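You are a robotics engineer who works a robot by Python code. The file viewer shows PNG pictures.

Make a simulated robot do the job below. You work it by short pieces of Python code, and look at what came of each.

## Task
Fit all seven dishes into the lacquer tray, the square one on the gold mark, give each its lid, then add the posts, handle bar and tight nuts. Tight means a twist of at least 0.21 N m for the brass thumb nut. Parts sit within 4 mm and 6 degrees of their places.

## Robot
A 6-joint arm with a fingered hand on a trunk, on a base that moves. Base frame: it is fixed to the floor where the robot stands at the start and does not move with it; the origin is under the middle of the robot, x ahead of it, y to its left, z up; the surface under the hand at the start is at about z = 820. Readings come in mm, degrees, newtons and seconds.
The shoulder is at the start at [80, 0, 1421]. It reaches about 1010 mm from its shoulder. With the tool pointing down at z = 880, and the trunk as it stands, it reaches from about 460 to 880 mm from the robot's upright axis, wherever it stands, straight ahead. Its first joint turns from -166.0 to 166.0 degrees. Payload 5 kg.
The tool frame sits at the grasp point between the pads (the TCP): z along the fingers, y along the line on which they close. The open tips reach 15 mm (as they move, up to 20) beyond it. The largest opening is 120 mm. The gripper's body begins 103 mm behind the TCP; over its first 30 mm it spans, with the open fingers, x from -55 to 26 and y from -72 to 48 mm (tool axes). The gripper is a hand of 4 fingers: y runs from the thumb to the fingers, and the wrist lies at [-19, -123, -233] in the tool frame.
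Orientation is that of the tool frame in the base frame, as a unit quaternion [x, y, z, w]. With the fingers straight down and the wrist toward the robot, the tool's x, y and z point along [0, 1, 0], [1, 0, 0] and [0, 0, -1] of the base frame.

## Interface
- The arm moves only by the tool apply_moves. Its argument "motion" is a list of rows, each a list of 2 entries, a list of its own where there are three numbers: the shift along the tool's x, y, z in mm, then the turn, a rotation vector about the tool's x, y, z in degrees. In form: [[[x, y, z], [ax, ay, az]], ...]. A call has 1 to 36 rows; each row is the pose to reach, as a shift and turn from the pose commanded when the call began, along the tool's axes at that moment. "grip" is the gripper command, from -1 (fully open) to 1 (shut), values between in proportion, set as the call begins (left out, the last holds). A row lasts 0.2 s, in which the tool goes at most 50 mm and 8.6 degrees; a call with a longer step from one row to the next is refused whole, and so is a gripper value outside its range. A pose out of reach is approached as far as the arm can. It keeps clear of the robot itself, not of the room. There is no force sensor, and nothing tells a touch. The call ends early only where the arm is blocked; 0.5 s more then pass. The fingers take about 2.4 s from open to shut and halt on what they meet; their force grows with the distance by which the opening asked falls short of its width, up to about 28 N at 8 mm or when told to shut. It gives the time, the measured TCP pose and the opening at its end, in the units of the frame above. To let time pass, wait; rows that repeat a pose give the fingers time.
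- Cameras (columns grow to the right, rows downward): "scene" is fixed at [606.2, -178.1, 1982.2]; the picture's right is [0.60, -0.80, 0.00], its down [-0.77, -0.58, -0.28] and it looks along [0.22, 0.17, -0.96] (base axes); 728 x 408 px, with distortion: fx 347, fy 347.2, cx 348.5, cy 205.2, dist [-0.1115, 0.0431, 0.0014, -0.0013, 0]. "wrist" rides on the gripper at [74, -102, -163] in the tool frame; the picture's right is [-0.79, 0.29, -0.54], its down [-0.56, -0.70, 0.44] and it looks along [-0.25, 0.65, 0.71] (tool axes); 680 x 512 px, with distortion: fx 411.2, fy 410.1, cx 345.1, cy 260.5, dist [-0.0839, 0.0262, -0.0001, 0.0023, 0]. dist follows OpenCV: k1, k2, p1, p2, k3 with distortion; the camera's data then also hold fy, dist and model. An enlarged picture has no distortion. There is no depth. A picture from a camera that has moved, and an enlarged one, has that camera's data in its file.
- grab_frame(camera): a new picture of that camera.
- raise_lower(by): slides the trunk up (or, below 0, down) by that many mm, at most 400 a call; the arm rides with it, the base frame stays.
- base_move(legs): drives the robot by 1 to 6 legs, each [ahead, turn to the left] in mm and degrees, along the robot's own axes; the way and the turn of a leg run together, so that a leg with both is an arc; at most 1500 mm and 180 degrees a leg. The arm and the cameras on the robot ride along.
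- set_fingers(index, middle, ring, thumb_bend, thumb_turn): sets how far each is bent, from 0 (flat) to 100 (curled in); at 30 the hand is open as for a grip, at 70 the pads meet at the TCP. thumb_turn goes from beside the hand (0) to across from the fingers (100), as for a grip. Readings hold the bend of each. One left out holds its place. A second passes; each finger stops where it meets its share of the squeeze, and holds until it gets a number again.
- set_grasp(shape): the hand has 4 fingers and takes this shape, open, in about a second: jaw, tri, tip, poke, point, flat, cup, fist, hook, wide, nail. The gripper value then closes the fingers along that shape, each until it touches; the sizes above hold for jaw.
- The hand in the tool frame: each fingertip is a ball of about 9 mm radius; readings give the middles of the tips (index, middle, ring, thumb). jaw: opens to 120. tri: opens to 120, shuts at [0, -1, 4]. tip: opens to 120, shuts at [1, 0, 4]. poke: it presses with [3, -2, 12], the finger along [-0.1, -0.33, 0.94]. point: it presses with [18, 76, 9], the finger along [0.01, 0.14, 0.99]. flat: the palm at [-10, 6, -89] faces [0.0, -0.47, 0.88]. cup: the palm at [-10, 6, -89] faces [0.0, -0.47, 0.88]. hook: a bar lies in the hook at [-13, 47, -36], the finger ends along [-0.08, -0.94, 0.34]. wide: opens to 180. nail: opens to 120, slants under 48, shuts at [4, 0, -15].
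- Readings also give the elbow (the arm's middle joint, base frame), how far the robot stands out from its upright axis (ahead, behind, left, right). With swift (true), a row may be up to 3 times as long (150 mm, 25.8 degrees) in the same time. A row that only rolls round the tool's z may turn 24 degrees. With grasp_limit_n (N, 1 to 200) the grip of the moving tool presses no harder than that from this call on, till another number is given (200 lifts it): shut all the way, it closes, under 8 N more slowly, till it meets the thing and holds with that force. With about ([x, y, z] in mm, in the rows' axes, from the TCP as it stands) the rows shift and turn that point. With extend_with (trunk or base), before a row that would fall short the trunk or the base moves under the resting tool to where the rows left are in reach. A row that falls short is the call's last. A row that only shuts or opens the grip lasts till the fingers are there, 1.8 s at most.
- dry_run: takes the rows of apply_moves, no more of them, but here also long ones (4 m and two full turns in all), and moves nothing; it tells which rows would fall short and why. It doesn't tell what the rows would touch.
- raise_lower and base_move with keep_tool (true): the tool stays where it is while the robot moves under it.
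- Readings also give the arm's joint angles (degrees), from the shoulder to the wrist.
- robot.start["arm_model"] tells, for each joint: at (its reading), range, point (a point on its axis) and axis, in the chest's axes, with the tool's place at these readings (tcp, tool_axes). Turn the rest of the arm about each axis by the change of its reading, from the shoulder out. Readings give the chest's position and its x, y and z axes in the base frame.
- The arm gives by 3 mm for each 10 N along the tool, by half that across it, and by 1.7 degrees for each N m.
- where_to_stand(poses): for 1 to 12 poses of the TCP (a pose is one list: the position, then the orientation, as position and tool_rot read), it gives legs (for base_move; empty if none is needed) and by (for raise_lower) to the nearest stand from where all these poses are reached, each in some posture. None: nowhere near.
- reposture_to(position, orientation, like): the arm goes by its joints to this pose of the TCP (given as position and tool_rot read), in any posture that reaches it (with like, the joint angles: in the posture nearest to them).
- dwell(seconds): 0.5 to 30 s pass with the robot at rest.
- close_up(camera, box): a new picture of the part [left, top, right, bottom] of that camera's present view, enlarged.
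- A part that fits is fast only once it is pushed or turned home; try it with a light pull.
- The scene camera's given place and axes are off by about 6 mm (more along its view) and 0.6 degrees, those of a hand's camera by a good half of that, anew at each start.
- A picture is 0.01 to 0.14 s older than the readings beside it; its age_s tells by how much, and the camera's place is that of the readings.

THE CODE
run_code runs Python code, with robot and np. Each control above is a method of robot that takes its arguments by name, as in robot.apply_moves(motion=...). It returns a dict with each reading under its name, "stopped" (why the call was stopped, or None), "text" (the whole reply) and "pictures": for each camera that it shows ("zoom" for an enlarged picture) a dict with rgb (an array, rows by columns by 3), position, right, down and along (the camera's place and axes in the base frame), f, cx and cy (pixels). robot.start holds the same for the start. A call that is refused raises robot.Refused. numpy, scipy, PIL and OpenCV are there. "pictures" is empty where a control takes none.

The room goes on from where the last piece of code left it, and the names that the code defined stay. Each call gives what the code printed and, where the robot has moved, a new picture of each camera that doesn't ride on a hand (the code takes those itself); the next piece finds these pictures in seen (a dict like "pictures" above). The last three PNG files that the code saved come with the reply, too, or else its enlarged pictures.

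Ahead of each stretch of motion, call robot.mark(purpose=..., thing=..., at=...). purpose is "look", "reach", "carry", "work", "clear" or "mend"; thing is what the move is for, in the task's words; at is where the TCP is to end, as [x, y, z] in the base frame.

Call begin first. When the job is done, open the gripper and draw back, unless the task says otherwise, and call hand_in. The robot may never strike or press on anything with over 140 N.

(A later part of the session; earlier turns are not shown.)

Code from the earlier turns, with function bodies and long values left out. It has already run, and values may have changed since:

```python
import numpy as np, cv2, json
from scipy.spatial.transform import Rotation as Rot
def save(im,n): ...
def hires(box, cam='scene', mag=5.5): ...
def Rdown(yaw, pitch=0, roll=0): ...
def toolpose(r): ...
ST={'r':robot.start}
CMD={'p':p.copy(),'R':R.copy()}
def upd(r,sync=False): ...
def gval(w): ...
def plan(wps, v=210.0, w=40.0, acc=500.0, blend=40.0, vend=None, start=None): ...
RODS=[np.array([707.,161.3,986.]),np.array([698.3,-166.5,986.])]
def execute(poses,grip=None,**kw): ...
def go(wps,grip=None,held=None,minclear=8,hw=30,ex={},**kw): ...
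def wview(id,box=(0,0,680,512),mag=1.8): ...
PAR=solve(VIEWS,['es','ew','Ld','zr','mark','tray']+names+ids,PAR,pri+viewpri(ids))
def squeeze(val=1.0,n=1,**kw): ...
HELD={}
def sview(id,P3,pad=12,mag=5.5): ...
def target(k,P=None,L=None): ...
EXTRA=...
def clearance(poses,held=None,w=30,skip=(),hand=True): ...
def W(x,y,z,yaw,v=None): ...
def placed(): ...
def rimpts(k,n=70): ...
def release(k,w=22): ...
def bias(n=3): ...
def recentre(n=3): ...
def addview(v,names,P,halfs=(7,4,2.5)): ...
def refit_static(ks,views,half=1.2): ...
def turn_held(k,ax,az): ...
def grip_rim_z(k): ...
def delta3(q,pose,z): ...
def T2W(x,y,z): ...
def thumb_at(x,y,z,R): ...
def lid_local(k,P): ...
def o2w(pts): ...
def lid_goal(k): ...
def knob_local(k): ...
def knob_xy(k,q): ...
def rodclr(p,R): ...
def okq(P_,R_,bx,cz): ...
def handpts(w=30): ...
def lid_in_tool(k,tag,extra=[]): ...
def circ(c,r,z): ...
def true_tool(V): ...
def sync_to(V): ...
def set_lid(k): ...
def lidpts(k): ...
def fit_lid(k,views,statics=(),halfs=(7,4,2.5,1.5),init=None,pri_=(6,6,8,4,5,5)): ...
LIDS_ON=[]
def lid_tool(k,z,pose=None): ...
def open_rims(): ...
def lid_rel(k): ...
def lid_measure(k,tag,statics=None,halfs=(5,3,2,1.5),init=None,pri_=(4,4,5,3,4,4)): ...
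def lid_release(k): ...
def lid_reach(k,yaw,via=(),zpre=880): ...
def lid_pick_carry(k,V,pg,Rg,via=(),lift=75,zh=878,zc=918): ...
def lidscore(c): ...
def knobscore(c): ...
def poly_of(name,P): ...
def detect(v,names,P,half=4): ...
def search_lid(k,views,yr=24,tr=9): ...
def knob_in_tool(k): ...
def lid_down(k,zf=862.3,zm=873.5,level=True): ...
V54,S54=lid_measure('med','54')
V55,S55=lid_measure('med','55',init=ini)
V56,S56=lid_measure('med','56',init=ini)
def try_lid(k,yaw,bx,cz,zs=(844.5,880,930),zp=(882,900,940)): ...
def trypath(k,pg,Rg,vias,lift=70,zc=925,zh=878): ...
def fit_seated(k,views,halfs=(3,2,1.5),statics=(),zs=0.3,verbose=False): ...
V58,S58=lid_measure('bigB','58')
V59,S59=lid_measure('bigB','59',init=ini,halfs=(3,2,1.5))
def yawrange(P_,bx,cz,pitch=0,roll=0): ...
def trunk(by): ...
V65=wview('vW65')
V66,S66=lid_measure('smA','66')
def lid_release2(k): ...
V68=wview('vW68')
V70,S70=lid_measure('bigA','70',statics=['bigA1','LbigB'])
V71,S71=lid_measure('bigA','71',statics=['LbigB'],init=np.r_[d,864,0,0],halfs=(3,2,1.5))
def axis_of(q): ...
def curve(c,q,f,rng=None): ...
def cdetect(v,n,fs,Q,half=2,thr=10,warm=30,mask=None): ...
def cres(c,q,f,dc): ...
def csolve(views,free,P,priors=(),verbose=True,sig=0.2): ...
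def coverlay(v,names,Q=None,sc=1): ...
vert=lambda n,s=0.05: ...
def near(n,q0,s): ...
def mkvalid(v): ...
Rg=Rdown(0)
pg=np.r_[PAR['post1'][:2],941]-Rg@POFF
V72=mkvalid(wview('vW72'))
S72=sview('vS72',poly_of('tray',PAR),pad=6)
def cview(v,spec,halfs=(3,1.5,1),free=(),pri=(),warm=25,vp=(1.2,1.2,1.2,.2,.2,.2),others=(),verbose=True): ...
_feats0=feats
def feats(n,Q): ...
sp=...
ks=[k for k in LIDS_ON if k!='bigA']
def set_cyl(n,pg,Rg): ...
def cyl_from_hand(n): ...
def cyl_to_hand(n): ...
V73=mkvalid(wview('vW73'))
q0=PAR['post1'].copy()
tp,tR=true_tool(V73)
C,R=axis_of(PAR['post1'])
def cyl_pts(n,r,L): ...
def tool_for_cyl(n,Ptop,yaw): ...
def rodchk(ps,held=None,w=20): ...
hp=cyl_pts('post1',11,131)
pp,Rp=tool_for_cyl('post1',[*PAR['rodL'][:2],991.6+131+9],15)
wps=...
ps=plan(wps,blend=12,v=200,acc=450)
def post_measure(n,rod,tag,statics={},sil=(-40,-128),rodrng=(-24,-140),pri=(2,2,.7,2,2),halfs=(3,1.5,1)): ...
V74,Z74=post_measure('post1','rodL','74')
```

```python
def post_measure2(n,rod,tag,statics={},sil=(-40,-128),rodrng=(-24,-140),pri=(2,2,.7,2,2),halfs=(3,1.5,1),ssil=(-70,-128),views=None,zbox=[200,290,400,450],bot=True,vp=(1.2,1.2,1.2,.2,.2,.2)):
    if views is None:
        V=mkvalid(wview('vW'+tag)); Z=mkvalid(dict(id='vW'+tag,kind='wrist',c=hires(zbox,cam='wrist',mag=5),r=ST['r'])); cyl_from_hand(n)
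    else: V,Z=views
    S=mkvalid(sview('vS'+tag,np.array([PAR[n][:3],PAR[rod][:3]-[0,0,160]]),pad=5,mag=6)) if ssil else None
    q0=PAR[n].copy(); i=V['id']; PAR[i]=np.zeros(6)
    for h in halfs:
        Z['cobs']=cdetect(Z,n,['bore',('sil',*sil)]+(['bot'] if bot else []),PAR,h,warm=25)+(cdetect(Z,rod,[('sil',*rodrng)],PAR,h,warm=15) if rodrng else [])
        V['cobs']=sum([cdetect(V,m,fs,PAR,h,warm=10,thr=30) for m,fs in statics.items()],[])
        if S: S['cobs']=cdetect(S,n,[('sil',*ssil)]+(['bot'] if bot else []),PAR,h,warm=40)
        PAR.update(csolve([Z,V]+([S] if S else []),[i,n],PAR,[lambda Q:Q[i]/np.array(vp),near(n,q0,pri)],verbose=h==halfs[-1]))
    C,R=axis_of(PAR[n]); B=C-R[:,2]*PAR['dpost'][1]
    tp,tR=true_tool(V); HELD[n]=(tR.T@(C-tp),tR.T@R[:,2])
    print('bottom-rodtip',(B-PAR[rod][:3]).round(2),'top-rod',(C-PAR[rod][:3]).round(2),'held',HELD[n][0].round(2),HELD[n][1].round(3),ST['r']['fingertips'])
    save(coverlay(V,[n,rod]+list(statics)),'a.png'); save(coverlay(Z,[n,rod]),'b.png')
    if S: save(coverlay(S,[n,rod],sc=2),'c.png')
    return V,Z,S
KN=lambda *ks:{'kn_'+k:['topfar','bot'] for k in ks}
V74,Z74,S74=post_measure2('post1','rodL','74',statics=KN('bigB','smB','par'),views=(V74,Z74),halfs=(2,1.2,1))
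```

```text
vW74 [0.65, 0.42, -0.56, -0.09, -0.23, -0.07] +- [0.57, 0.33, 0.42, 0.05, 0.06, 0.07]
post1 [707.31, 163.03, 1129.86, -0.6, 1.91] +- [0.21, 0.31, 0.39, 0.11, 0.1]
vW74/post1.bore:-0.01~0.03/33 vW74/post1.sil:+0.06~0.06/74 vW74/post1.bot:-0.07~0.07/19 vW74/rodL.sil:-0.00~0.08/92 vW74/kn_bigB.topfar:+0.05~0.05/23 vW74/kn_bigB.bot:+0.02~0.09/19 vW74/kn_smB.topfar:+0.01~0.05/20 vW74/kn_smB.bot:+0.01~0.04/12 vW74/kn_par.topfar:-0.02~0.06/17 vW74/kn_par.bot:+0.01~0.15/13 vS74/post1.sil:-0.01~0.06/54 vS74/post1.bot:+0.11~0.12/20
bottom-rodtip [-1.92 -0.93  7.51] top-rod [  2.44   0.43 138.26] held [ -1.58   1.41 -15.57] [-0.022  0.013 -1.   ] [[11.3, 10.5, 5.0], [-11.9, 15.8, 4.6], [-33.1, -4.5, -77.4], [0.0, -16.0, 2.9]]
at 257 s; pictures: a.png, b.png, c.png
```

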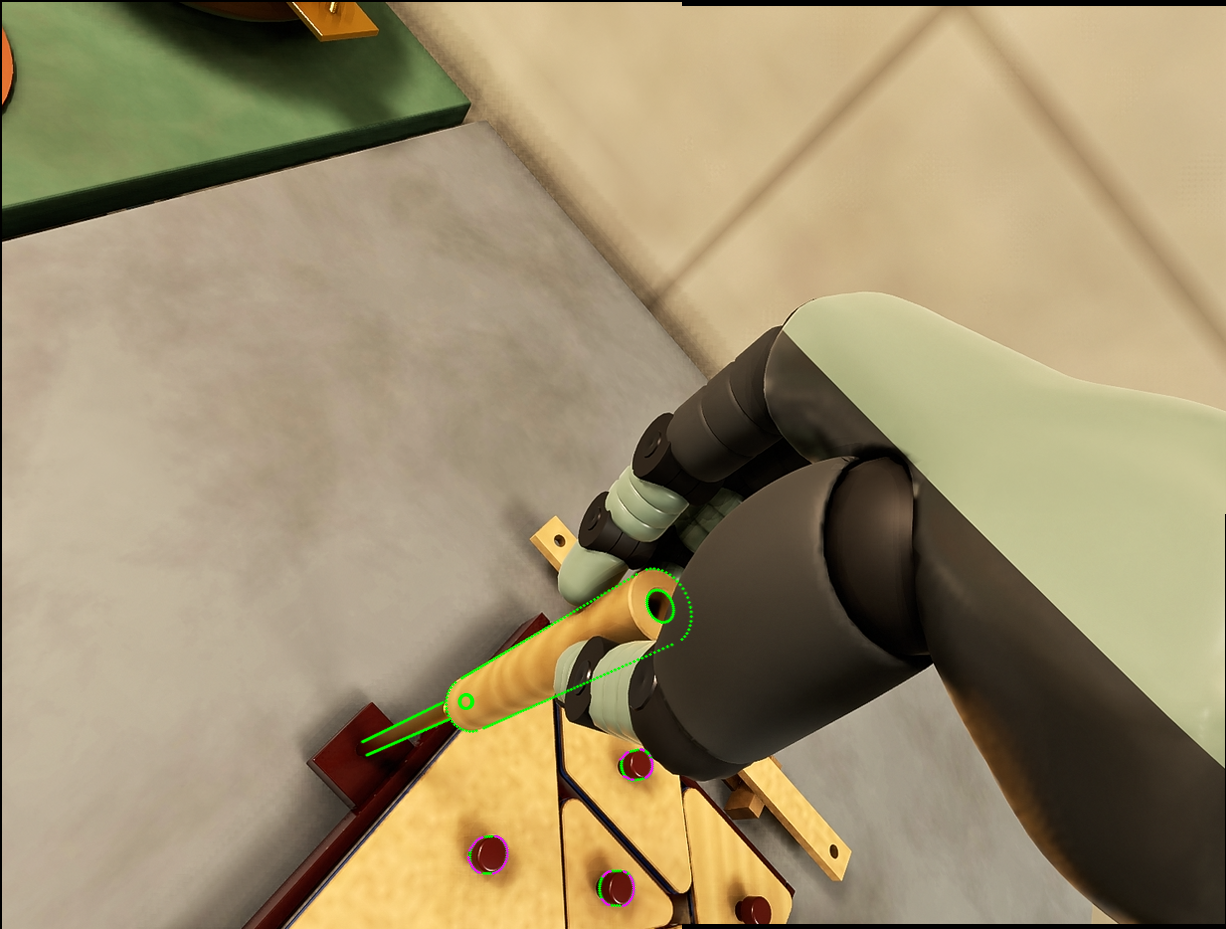

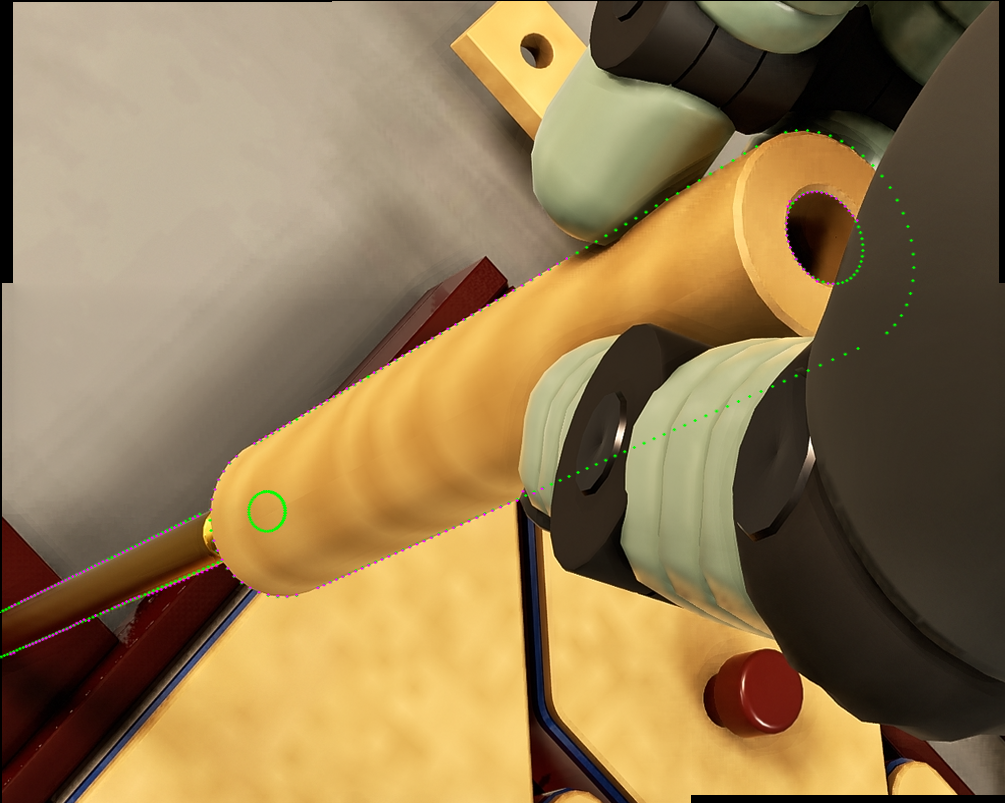

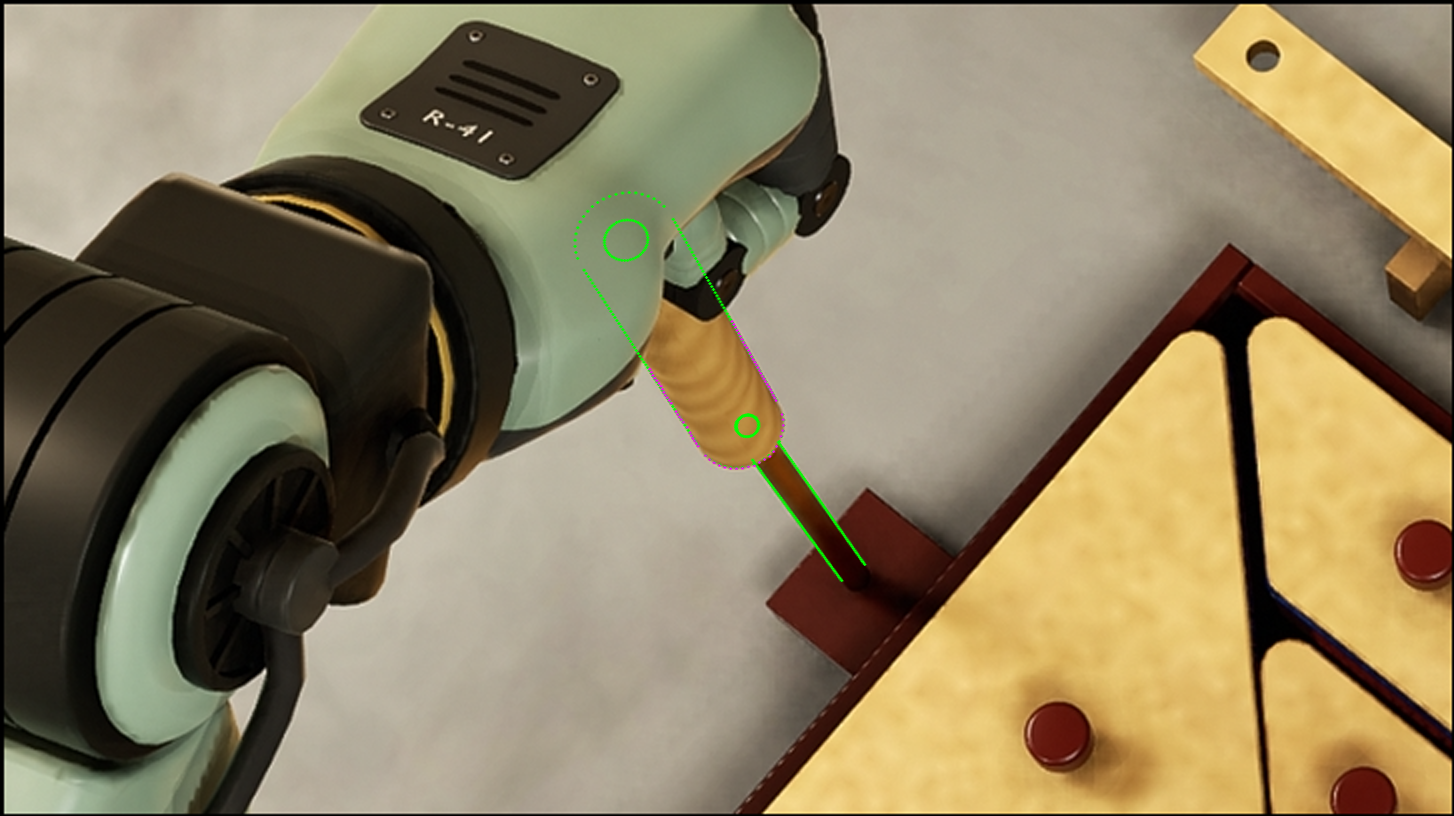

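```python
def cyl_delta(n,target_ref,L,level=True):
    # rigid move that puts the point L below the top on target_ref with the axis upright
    C,R=axis_of(PAR[n]); a=R[:,2]; B=C-a*L
    D=Rot.from_rotvec(np.cross(a,[0,0,1.])).as_matrix() if level else np.eye(3)
    return (np.array(target_ref,float)+D@(CMD['p']-CMDOFF-B)+CMDOFF,D@CMD['R'])
CMDOFF=np.zeros(3)
go([cyl_delta('post1',PAR['rodL'][:3]+[0,0,2.2],131)],v=20,w=6,blend=1,hw=14)
V75,Z75,S75=post_measure2('post1','rodL','75',statics=KN('bigB','smB','par'),halfs=(2.5,1.2,1),pri=(2,2,2,1,1))
```

```text
check n=2 ikerr=0.0 rodclear=99 elbowclear=334 qmin=[-19.   6. 123.  -3. -93.   2.] qmax=[-19.   7. 123.  -3. -91.   2.] dq=2
   armclear 307
t=258.0 p=[ 703.6  164.8 1107.5] yaw=15.12 err=[-0.5 -0.2 -1.1] [-0.26 -0.1   0.13] w=11.5 chest=[159.5, -0.6, 1559.7] q=[-18.9, 5.2, 0.0, 123.4, -3.5, -91.0, 2.2] stopped=None
vW75 [-1.22, 1.1, -1.04, 0.01, -0.12, -0.05] +- [0.64, 0.31, 0.42, 0.05, 0.07, 0.07]
post1 [704.68, 163.28, 1124.93, -0.27, -0.03] +- [0.21, 0.32, 0.44, 0.11, 0.1]
vW75/post1.bore:-0.02~0.05/33 vW75/post1.sil:+0.06~0.06/75 vW75/post1.bot:-0.10~0.10/21 vW75/rodL.sil:+0.06~0.07/92 vW75/kn_bigB.topfar:+0.01~0.02/22 vW75/kn_bigB.bot:+0.02~0.05/17 vW75/kn_smB.topfar:-0.00~0.04/22 vW75/kn_smB.bot:-0.02~0.04/12 vW75/kn_par.topfar:+0.02~0.04/21 vW75/kn_par.bot:+0.01~0.07/10 vS75/post1.sil:+0.02~0.04/56 vS75/post1.bot:+0.08~0.10/17
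bottom-rodtip [-0.13  0.07  2.51] top-rod [ -0.19   0.68 133.33] held [ -2.46   2.58 -17.58] [-0.021  0.013 -1.   ] [[11.3, 10.5, 5.0], [-11.9, 15.8, 4.6], [-33.1, -4.5, -77.4], [0.0, -16.0, 2.9]]
at 258 s; pictures: scene, a.png, b.png, c.png
```

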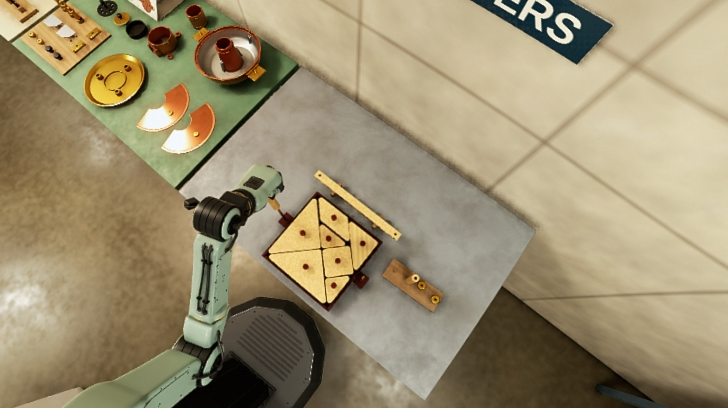

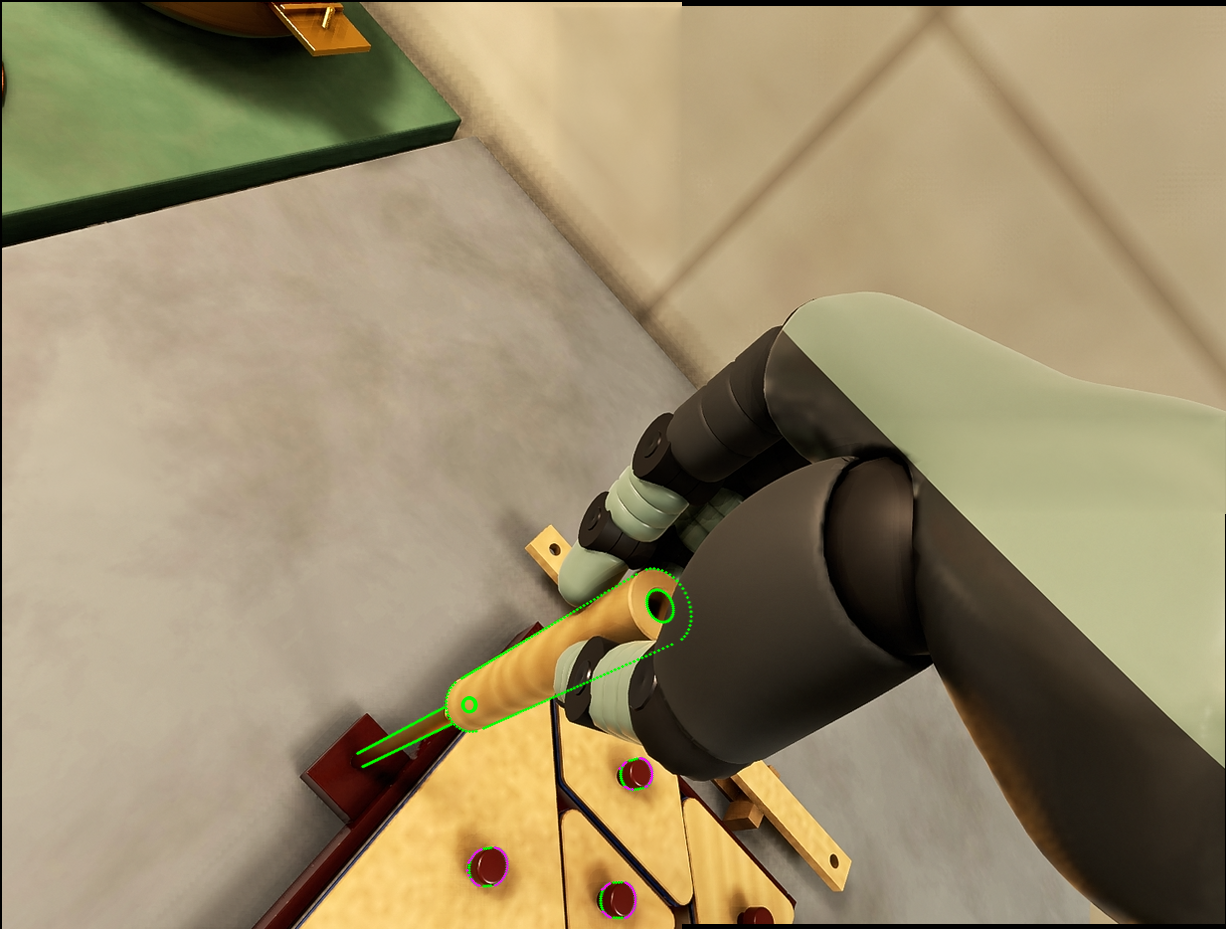

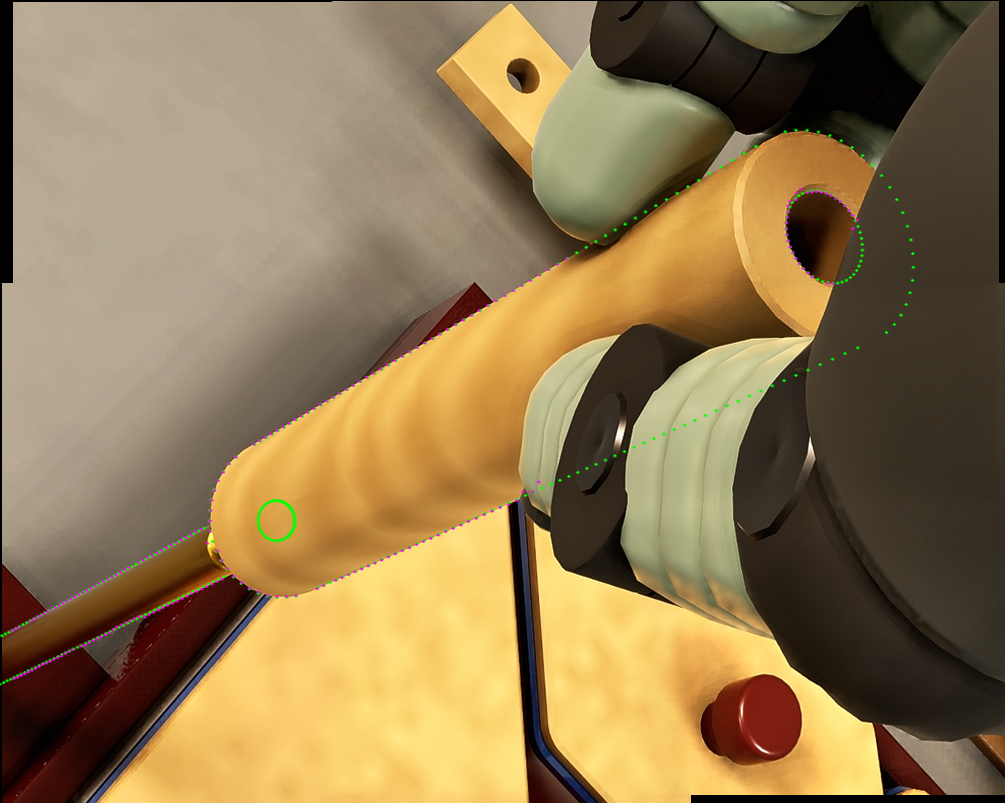

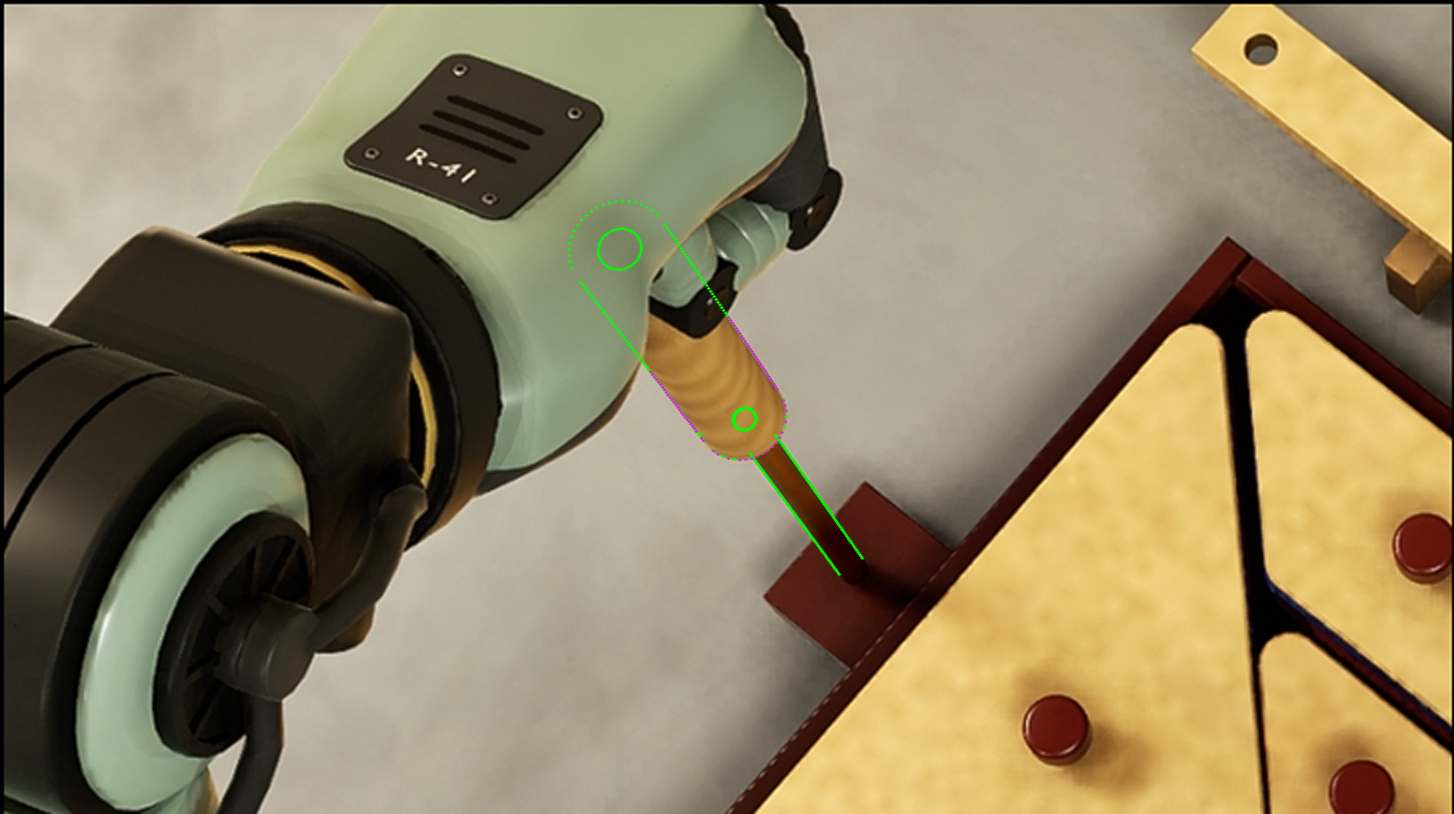

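```python
go([(CMD['p']+[0,-0.2,-25],CMD['R'])],v=25,blend=1,hw=14)
V76,Z76,S76=post_measure2('post1','rodL','76',statics=KN('bigB','smB'),halfs=(2.5,1.2,1),pri=(2,2,2,1,1),rodrng=(-50,-140))
```

```text
check n=6 ikerr=0.0 rodclear=74 elbowclear=337 qmin=[-19.   4. 121.  -3. -91.   2.] qmax=[-19.   5. 123.  -3. -87.   3.] dq=1
   armclear 290
t=259.4 p=[ 703.2  164.5 1083. ] yaw=15.12 err=[-0.9 -0.3 -0.6] [-0.35 -0.03  0.13] w=11.7 chest=[159.6, -0.7, 1559.6] q=[-18.7, 3.4, 0.0, 120.8, -3.4, -86.7, 2.3] stopped=None
vW76 [-0.04, 0.02, -0.65, -0.02, 0.02, -0.09] +- [0.65, 0.39, 0.47, 0.07, 0.09, 0.08]
post1 [705.11, 162.25, 1099.76, -0.09, 0.17] +- [0.23, 0.33, 0.41, 0.12, 0.11]
vW76/post1.bore:-0.01~0.04/33 vW76/post1.sil:+0.07~0.07/71 vW76/post1.bot:-0.04~0.04/20 vW76/rodL.sil:+0.02~0.04/85 vW76/kn_bigB.topfar:+0.01~0.02/21 vW76/kn_bigB.bot:+0.05~0.05/17 vW76/kn_smB.topfar:+0.00~0.03/22 vW76/kn_smB.bot:+0.00~0.04/14 vS76/post1.sil:+0.00~0.05/54 vS76/post1.bot:+0.03~0.08/16
bottom-rodtip [ -0.15  -0.54 -22.66] top-rod [  0.24  -0.35 108.16] held [ -3.41   1.86 -16.3 ] [-0.023  0.013 -1.   ] [[11.3, 10.5, 5.0], [-11.2, 15.2, 4.6], [-33.1, -4.5, -77.4], [0.0, -16.0, 2.9]]
at 259 s; pictures: scene, a.png, b.png, c.png
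```

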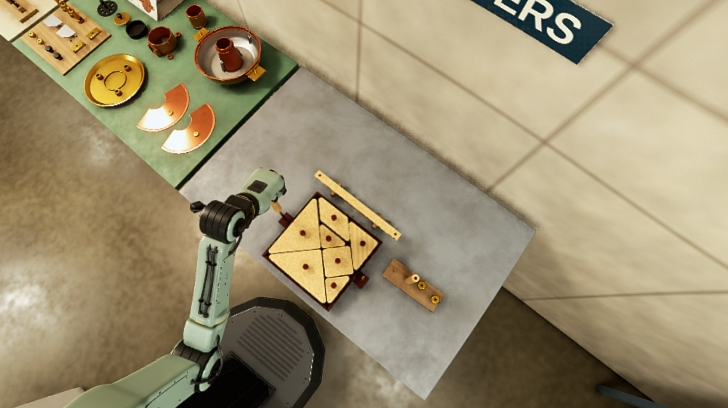

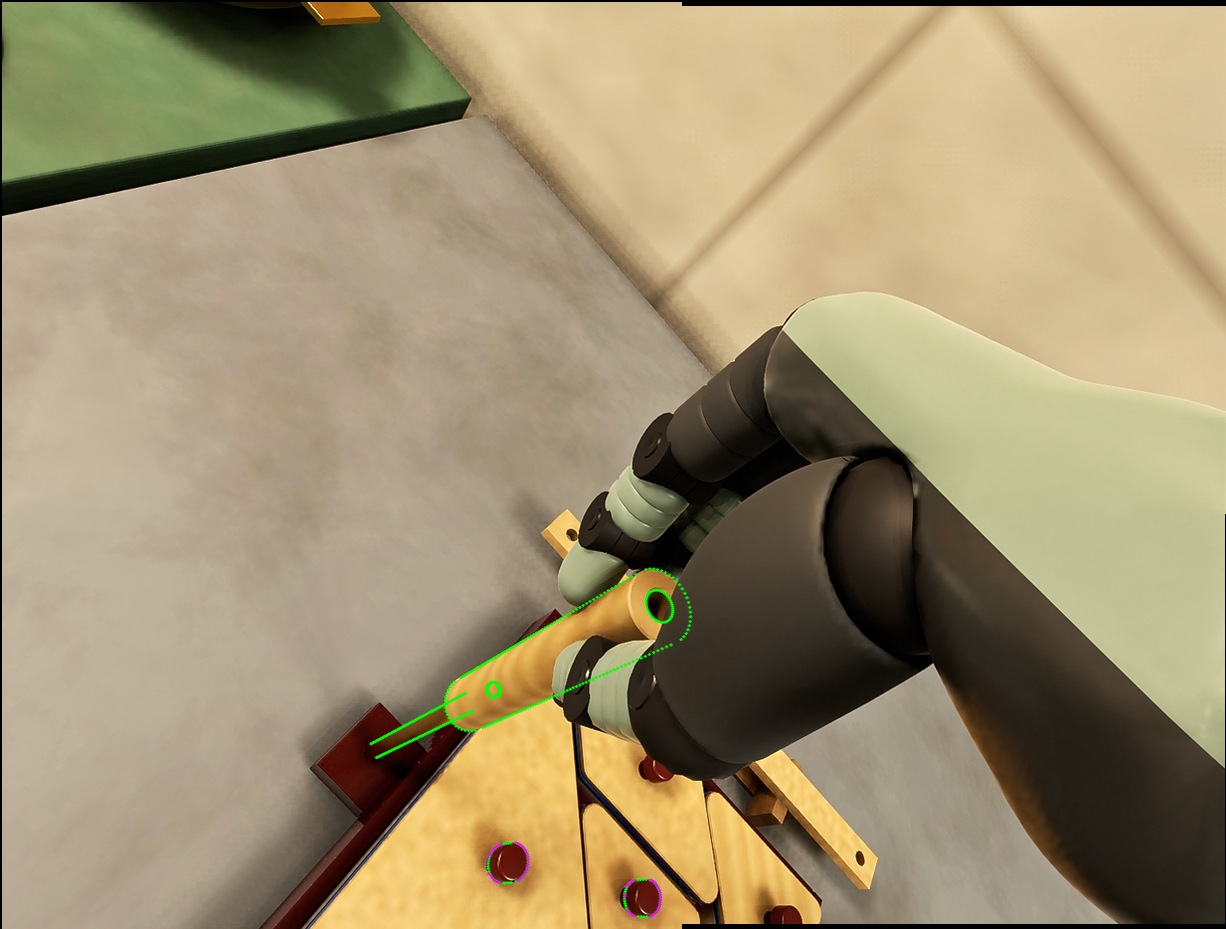

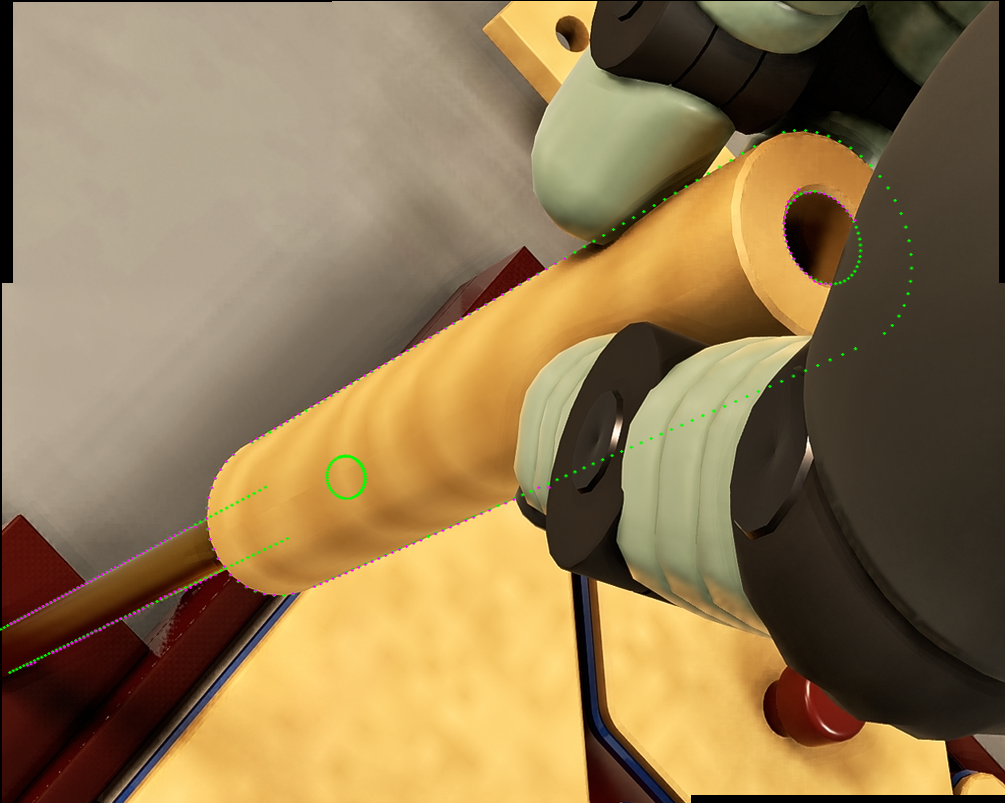

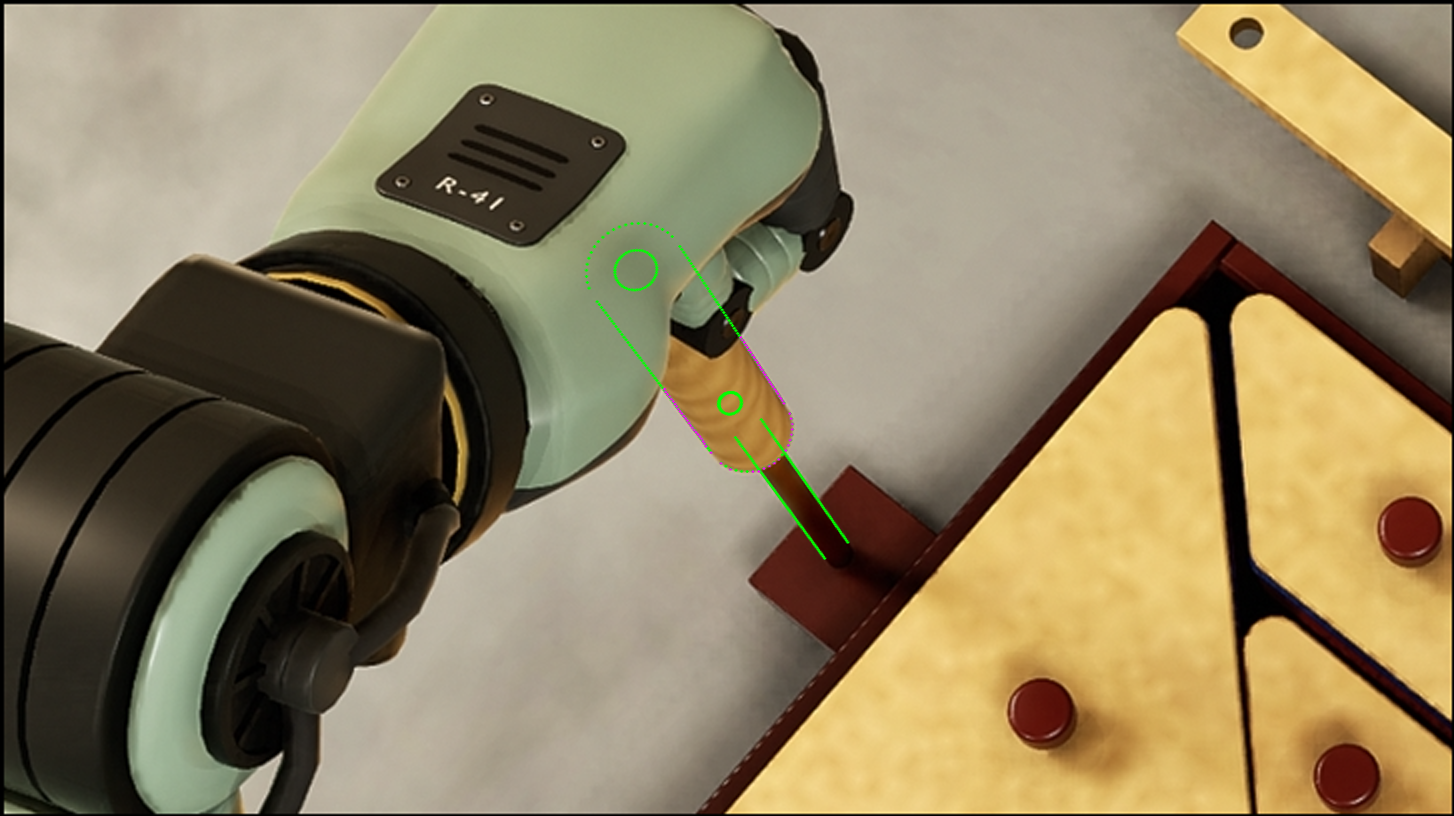

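```python
dz=PAR['post1'][2]-131-834
go([(CMD['p']+[0,0.3,-dz+12],CMD['R']),(CMD['p']+[0,0.3,-dz],CMD['R'],25)],v=75,blend=1,hw=14,minclear=-3)
V77,Z77,S77=post_measure2('post1','rodL','77',statics=KN('bigB'),halfs=(2.5,1.2,1),pri=(2,2,2,1,1),rodrng=None)
```

```text
check n=11 ikerr=0.0 rodclear=1 elbowclear=343 qmin=[-19.  -2. 103.  -4. -85.   3.] qmax=[-19.   3. 119.  -3. -64.   4.] dq=3
   armclear 172
t=261.9 p=[703.6 164.8 949. ] yaw=15.12 err=[-0.5 -0.3  0.1] [-0.17 -0.17  0.13] w=11.9 chest=[160.1, -1.5, 1558.6] q=[-18.8, -1.8, 0.0, 103.3, -3.8, -63.9, 3.9] stopped=None
vW77 [0.57, -0.16, -0.67, 0.08, 0.02, -0.07] +- [0.72, 0.72, 0.63, 0.15, 0.13, 0.11]
post1 [705.24, 162.46, 966.85, -0.24, -0.18] +- [0.4, 0.33, 0.41, 0.15, 0.19]
vW77/post1.bore:+0.10~0.13/30 vW77/post1.sil:+0.07~0.08/73 vW77/post1.bot:-0.01~0.03/21 vW77/kn_bigB.topfar:-0.02~0.03/22 vW77/kn_bigB.bot:-0.01~0.02/17 vS77/post1.sil:+0.06~0.09/30 vS77/post1.bot:-0.01~0.05/20
bottom-rodtip [   0.79   -0.69 -155.57] top-rod [  0.37  -0.14 -24.75] held [ -2.85   1.63 -17.07] [-0.017  0.01  -1.   ] [[11.3, 10.5, 5.0], [-11.6, 14.8, 4.1], [-33.1, -4.5, -77.4], [0.0, -16.0, 2.9]]
at 262 s; pictures: scene, a.png, b.png, c.png
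```

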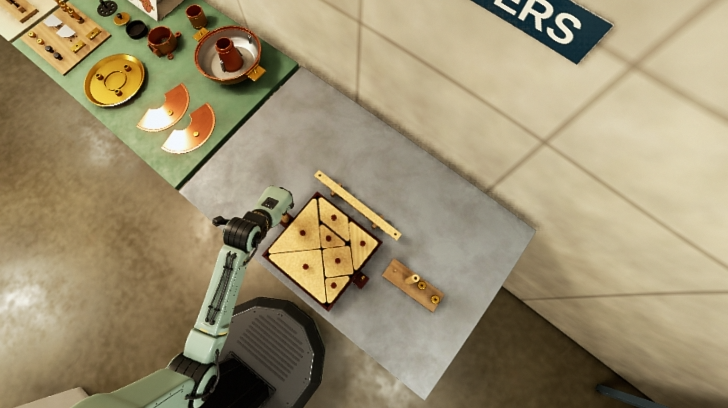

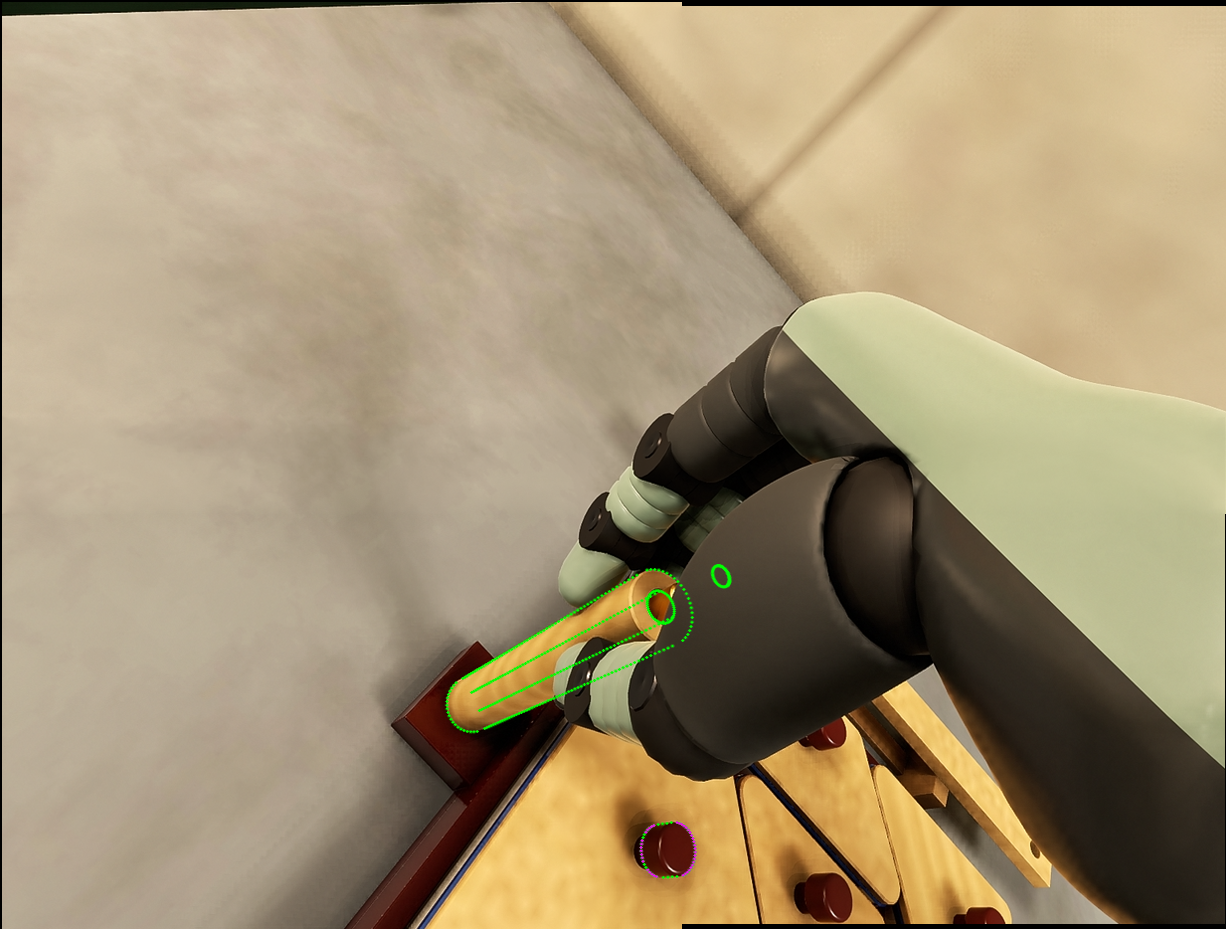

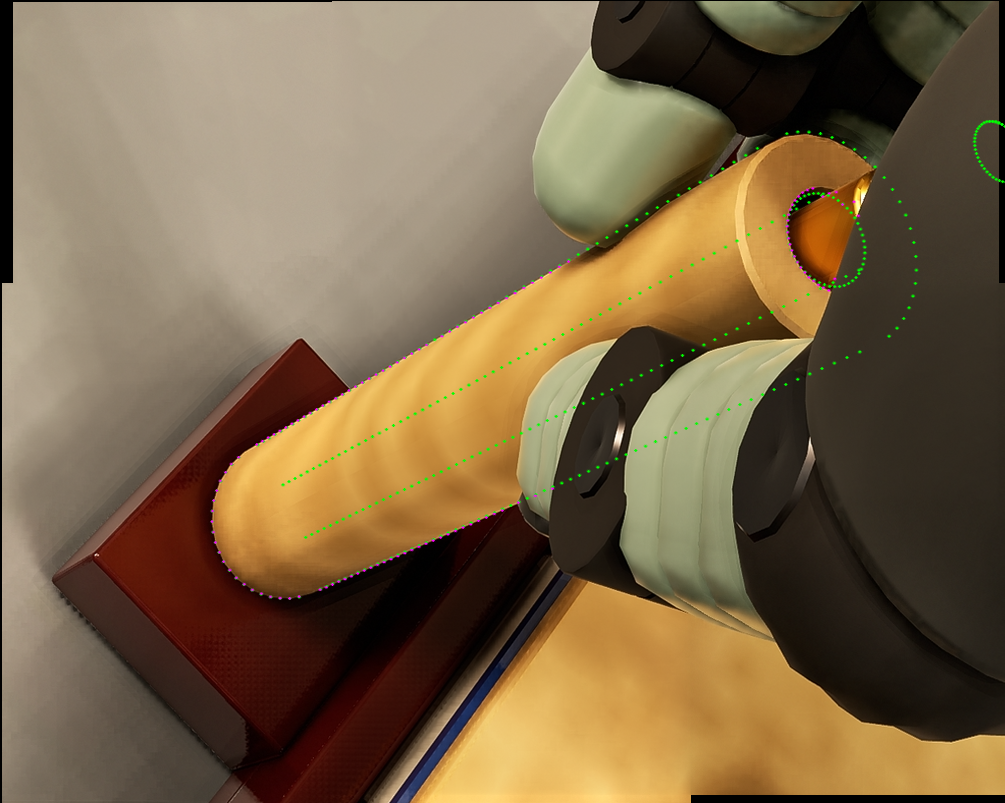

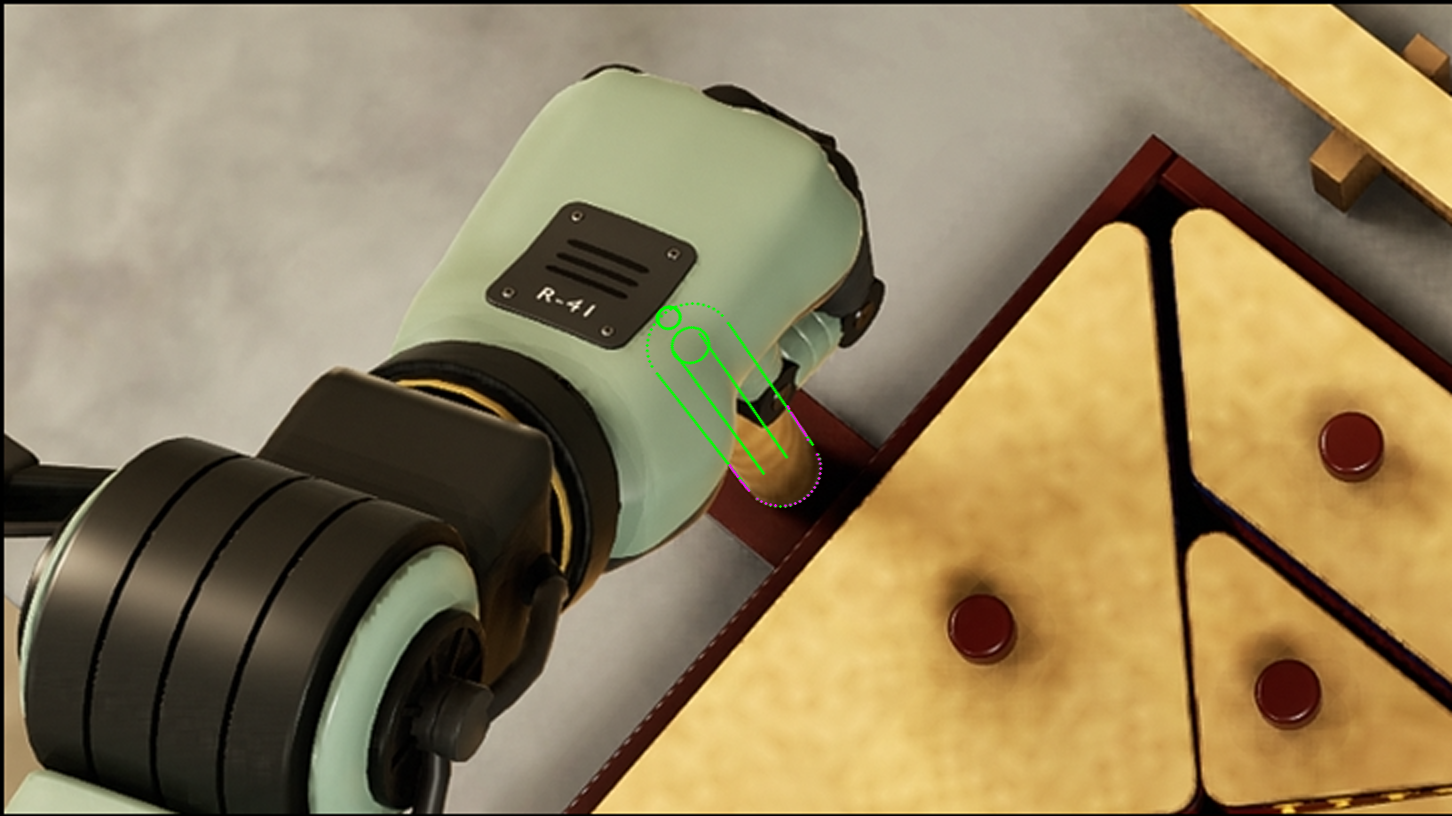

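```python
execute([(CMD['p']+[0,0,-2.2],CMD['R'])])
robot.mark(purpose='clear',thing='post',at=[float(v) for v in CMD['p']+[0,0,75]])
r=robot.apply_moves(motion=[[[0,0,0],[0,0,0]]],grip=gval(40)); upd(r); print(r['fingertips'])
PAR['postL']=np.r_[PAR['rodL'][:2],965,0,0]; EXTRA.append((circ(PAR['rodL'],11,0)[::2,:2],965,'postL'))
Rg=Rdown(-5); pg=np.r_[PAR['post2'][:2],941]-Rg@np.array([-1.5,1.8,0])
robot.mark(purpose='reach',thing='post',at=[float(v) for v in pg])
wps=[(CMD['p']+[0,0,85],CMD['R'],130),W(770,-100,1040,3),(np.r_[pg[:2]+[0,12],1010],Rg),(np.r_[pg[:2],984],Rg,90)]
ps=plan(wps,blend=12); print(clearance(ps[2:],w=40),rodchk(ps[1:],w=40))
go(wps,blend=12,hw=40,minclear=5)
V78=mkvalid(wview('vW78'))
cview(V78,{'post2':['bore','topfar','sil','bot'],'rodR':[('sil',-24,-120)],'nut2':['bore'],'kn_med':['topfar','bot']},warm=10)
save(coverlay(V78,['post2','rodR','nut1','nut2']),'a.png')
# wrist-only bias test on the stored views of the first post
keep=PAR['post1'].copy()
for V_,Z_,ref in ((V74,Z74,[707.31,163.03,1129.86,-0.6,1.91]),(V75,Z75,[704.68,163.28,1124.93,-0.27,-0.03])):
    i=V_['id']; Q=dict(PAR); Q['post1']=np.array(ref); Q=csolve([V_,Z_],[i,'post1'],Q,[lambda Q:Q[i]/np.array((1.2,1.2,1.2,.2,.2,.2)),near('post1',ref,(2,2,2,2,2))],verbose=False)
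    bot=lambda q:axis_of(q)[0]-axis_of(q)[1][:,2]*131
    print((Q['post1']-ref).round(2),(bot(Q['post1'])-bot(ref)).round(2))
```

```text
t=262.4 p=[704.1 165.1 947.5] yaw=15.12 err=[ 0.  -0.   0.8] [-0.15 -0.33  0.14] w=11.9 chest=[159.6, -1.6, 1558.6] q=[-18.8, -1.8, 0.0, 103.1, -3.9, -63.6, 3.9] stopped=None
t=264.0 p=[703.6 165.5 945.5] yaw=15.12 err=[-0.5  0.4 -1.2] [-0.17 -0.17  0.13] w=40.8 chest=[160.4, 0.1, 1559.8] q=[-18.8, -1.9, 0.0, 102.7, -3.8, -63.3, 3.9] stopped=None
[[11.2, 28.7, 5.7], [-11.2, 28.9, 4.2], [-33.2, -8.1, -65.8], [0.3, -30.5, 4.3]]
{'postL': (33.9, 0), 'post2': (17.9, 14)} [[np.float64(14.2), np.float64(46.1)]]
check n=17 ikerr=0.0 rodclear=14 elbowclear=327 qmin=[-19.  -2.  82.  -4. -80. -31.] qmax=[ 35.  19. 115.  19. -66.   4.] dq=6
   armclear 181
t=267.9 p=[ 783.5 -282.9  984.4] yaw=-4.62 err=[-0.6 -0.9  0.4] [-0.08 -0.08  0.38] w=41.2 chest=[160.4, -0.3, 1559.9] q=[35.0, 19.3, 0.0, 82.1, 18.9, -69.3, -32.0] stopped=None
vW78 [0.73, -0.2, -1.05, -0.05, 0.07, -0.05] +- [0.3, 0.24, 0.54, 0.06, 0.08, 0.07]
vW78/post2.bore:+0.01~0.03/43 vW78/post2.topfar:-0.05~0.12/20 vW78/post2.sil:+0.05~0.07/103 vW78/post2.bot:-0.04~0.17/16 vW78/nut2.bore:-0.04~0.20/19
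[-0.4   0.65  0.48 -0.15 -0.18] [0.01 0.31 0.47]
[-0.1   0.17  0.79 -0.03 -0.1 ] [0.13 0.09 0.79]
at 268 s; pictures: scene, a.png
```

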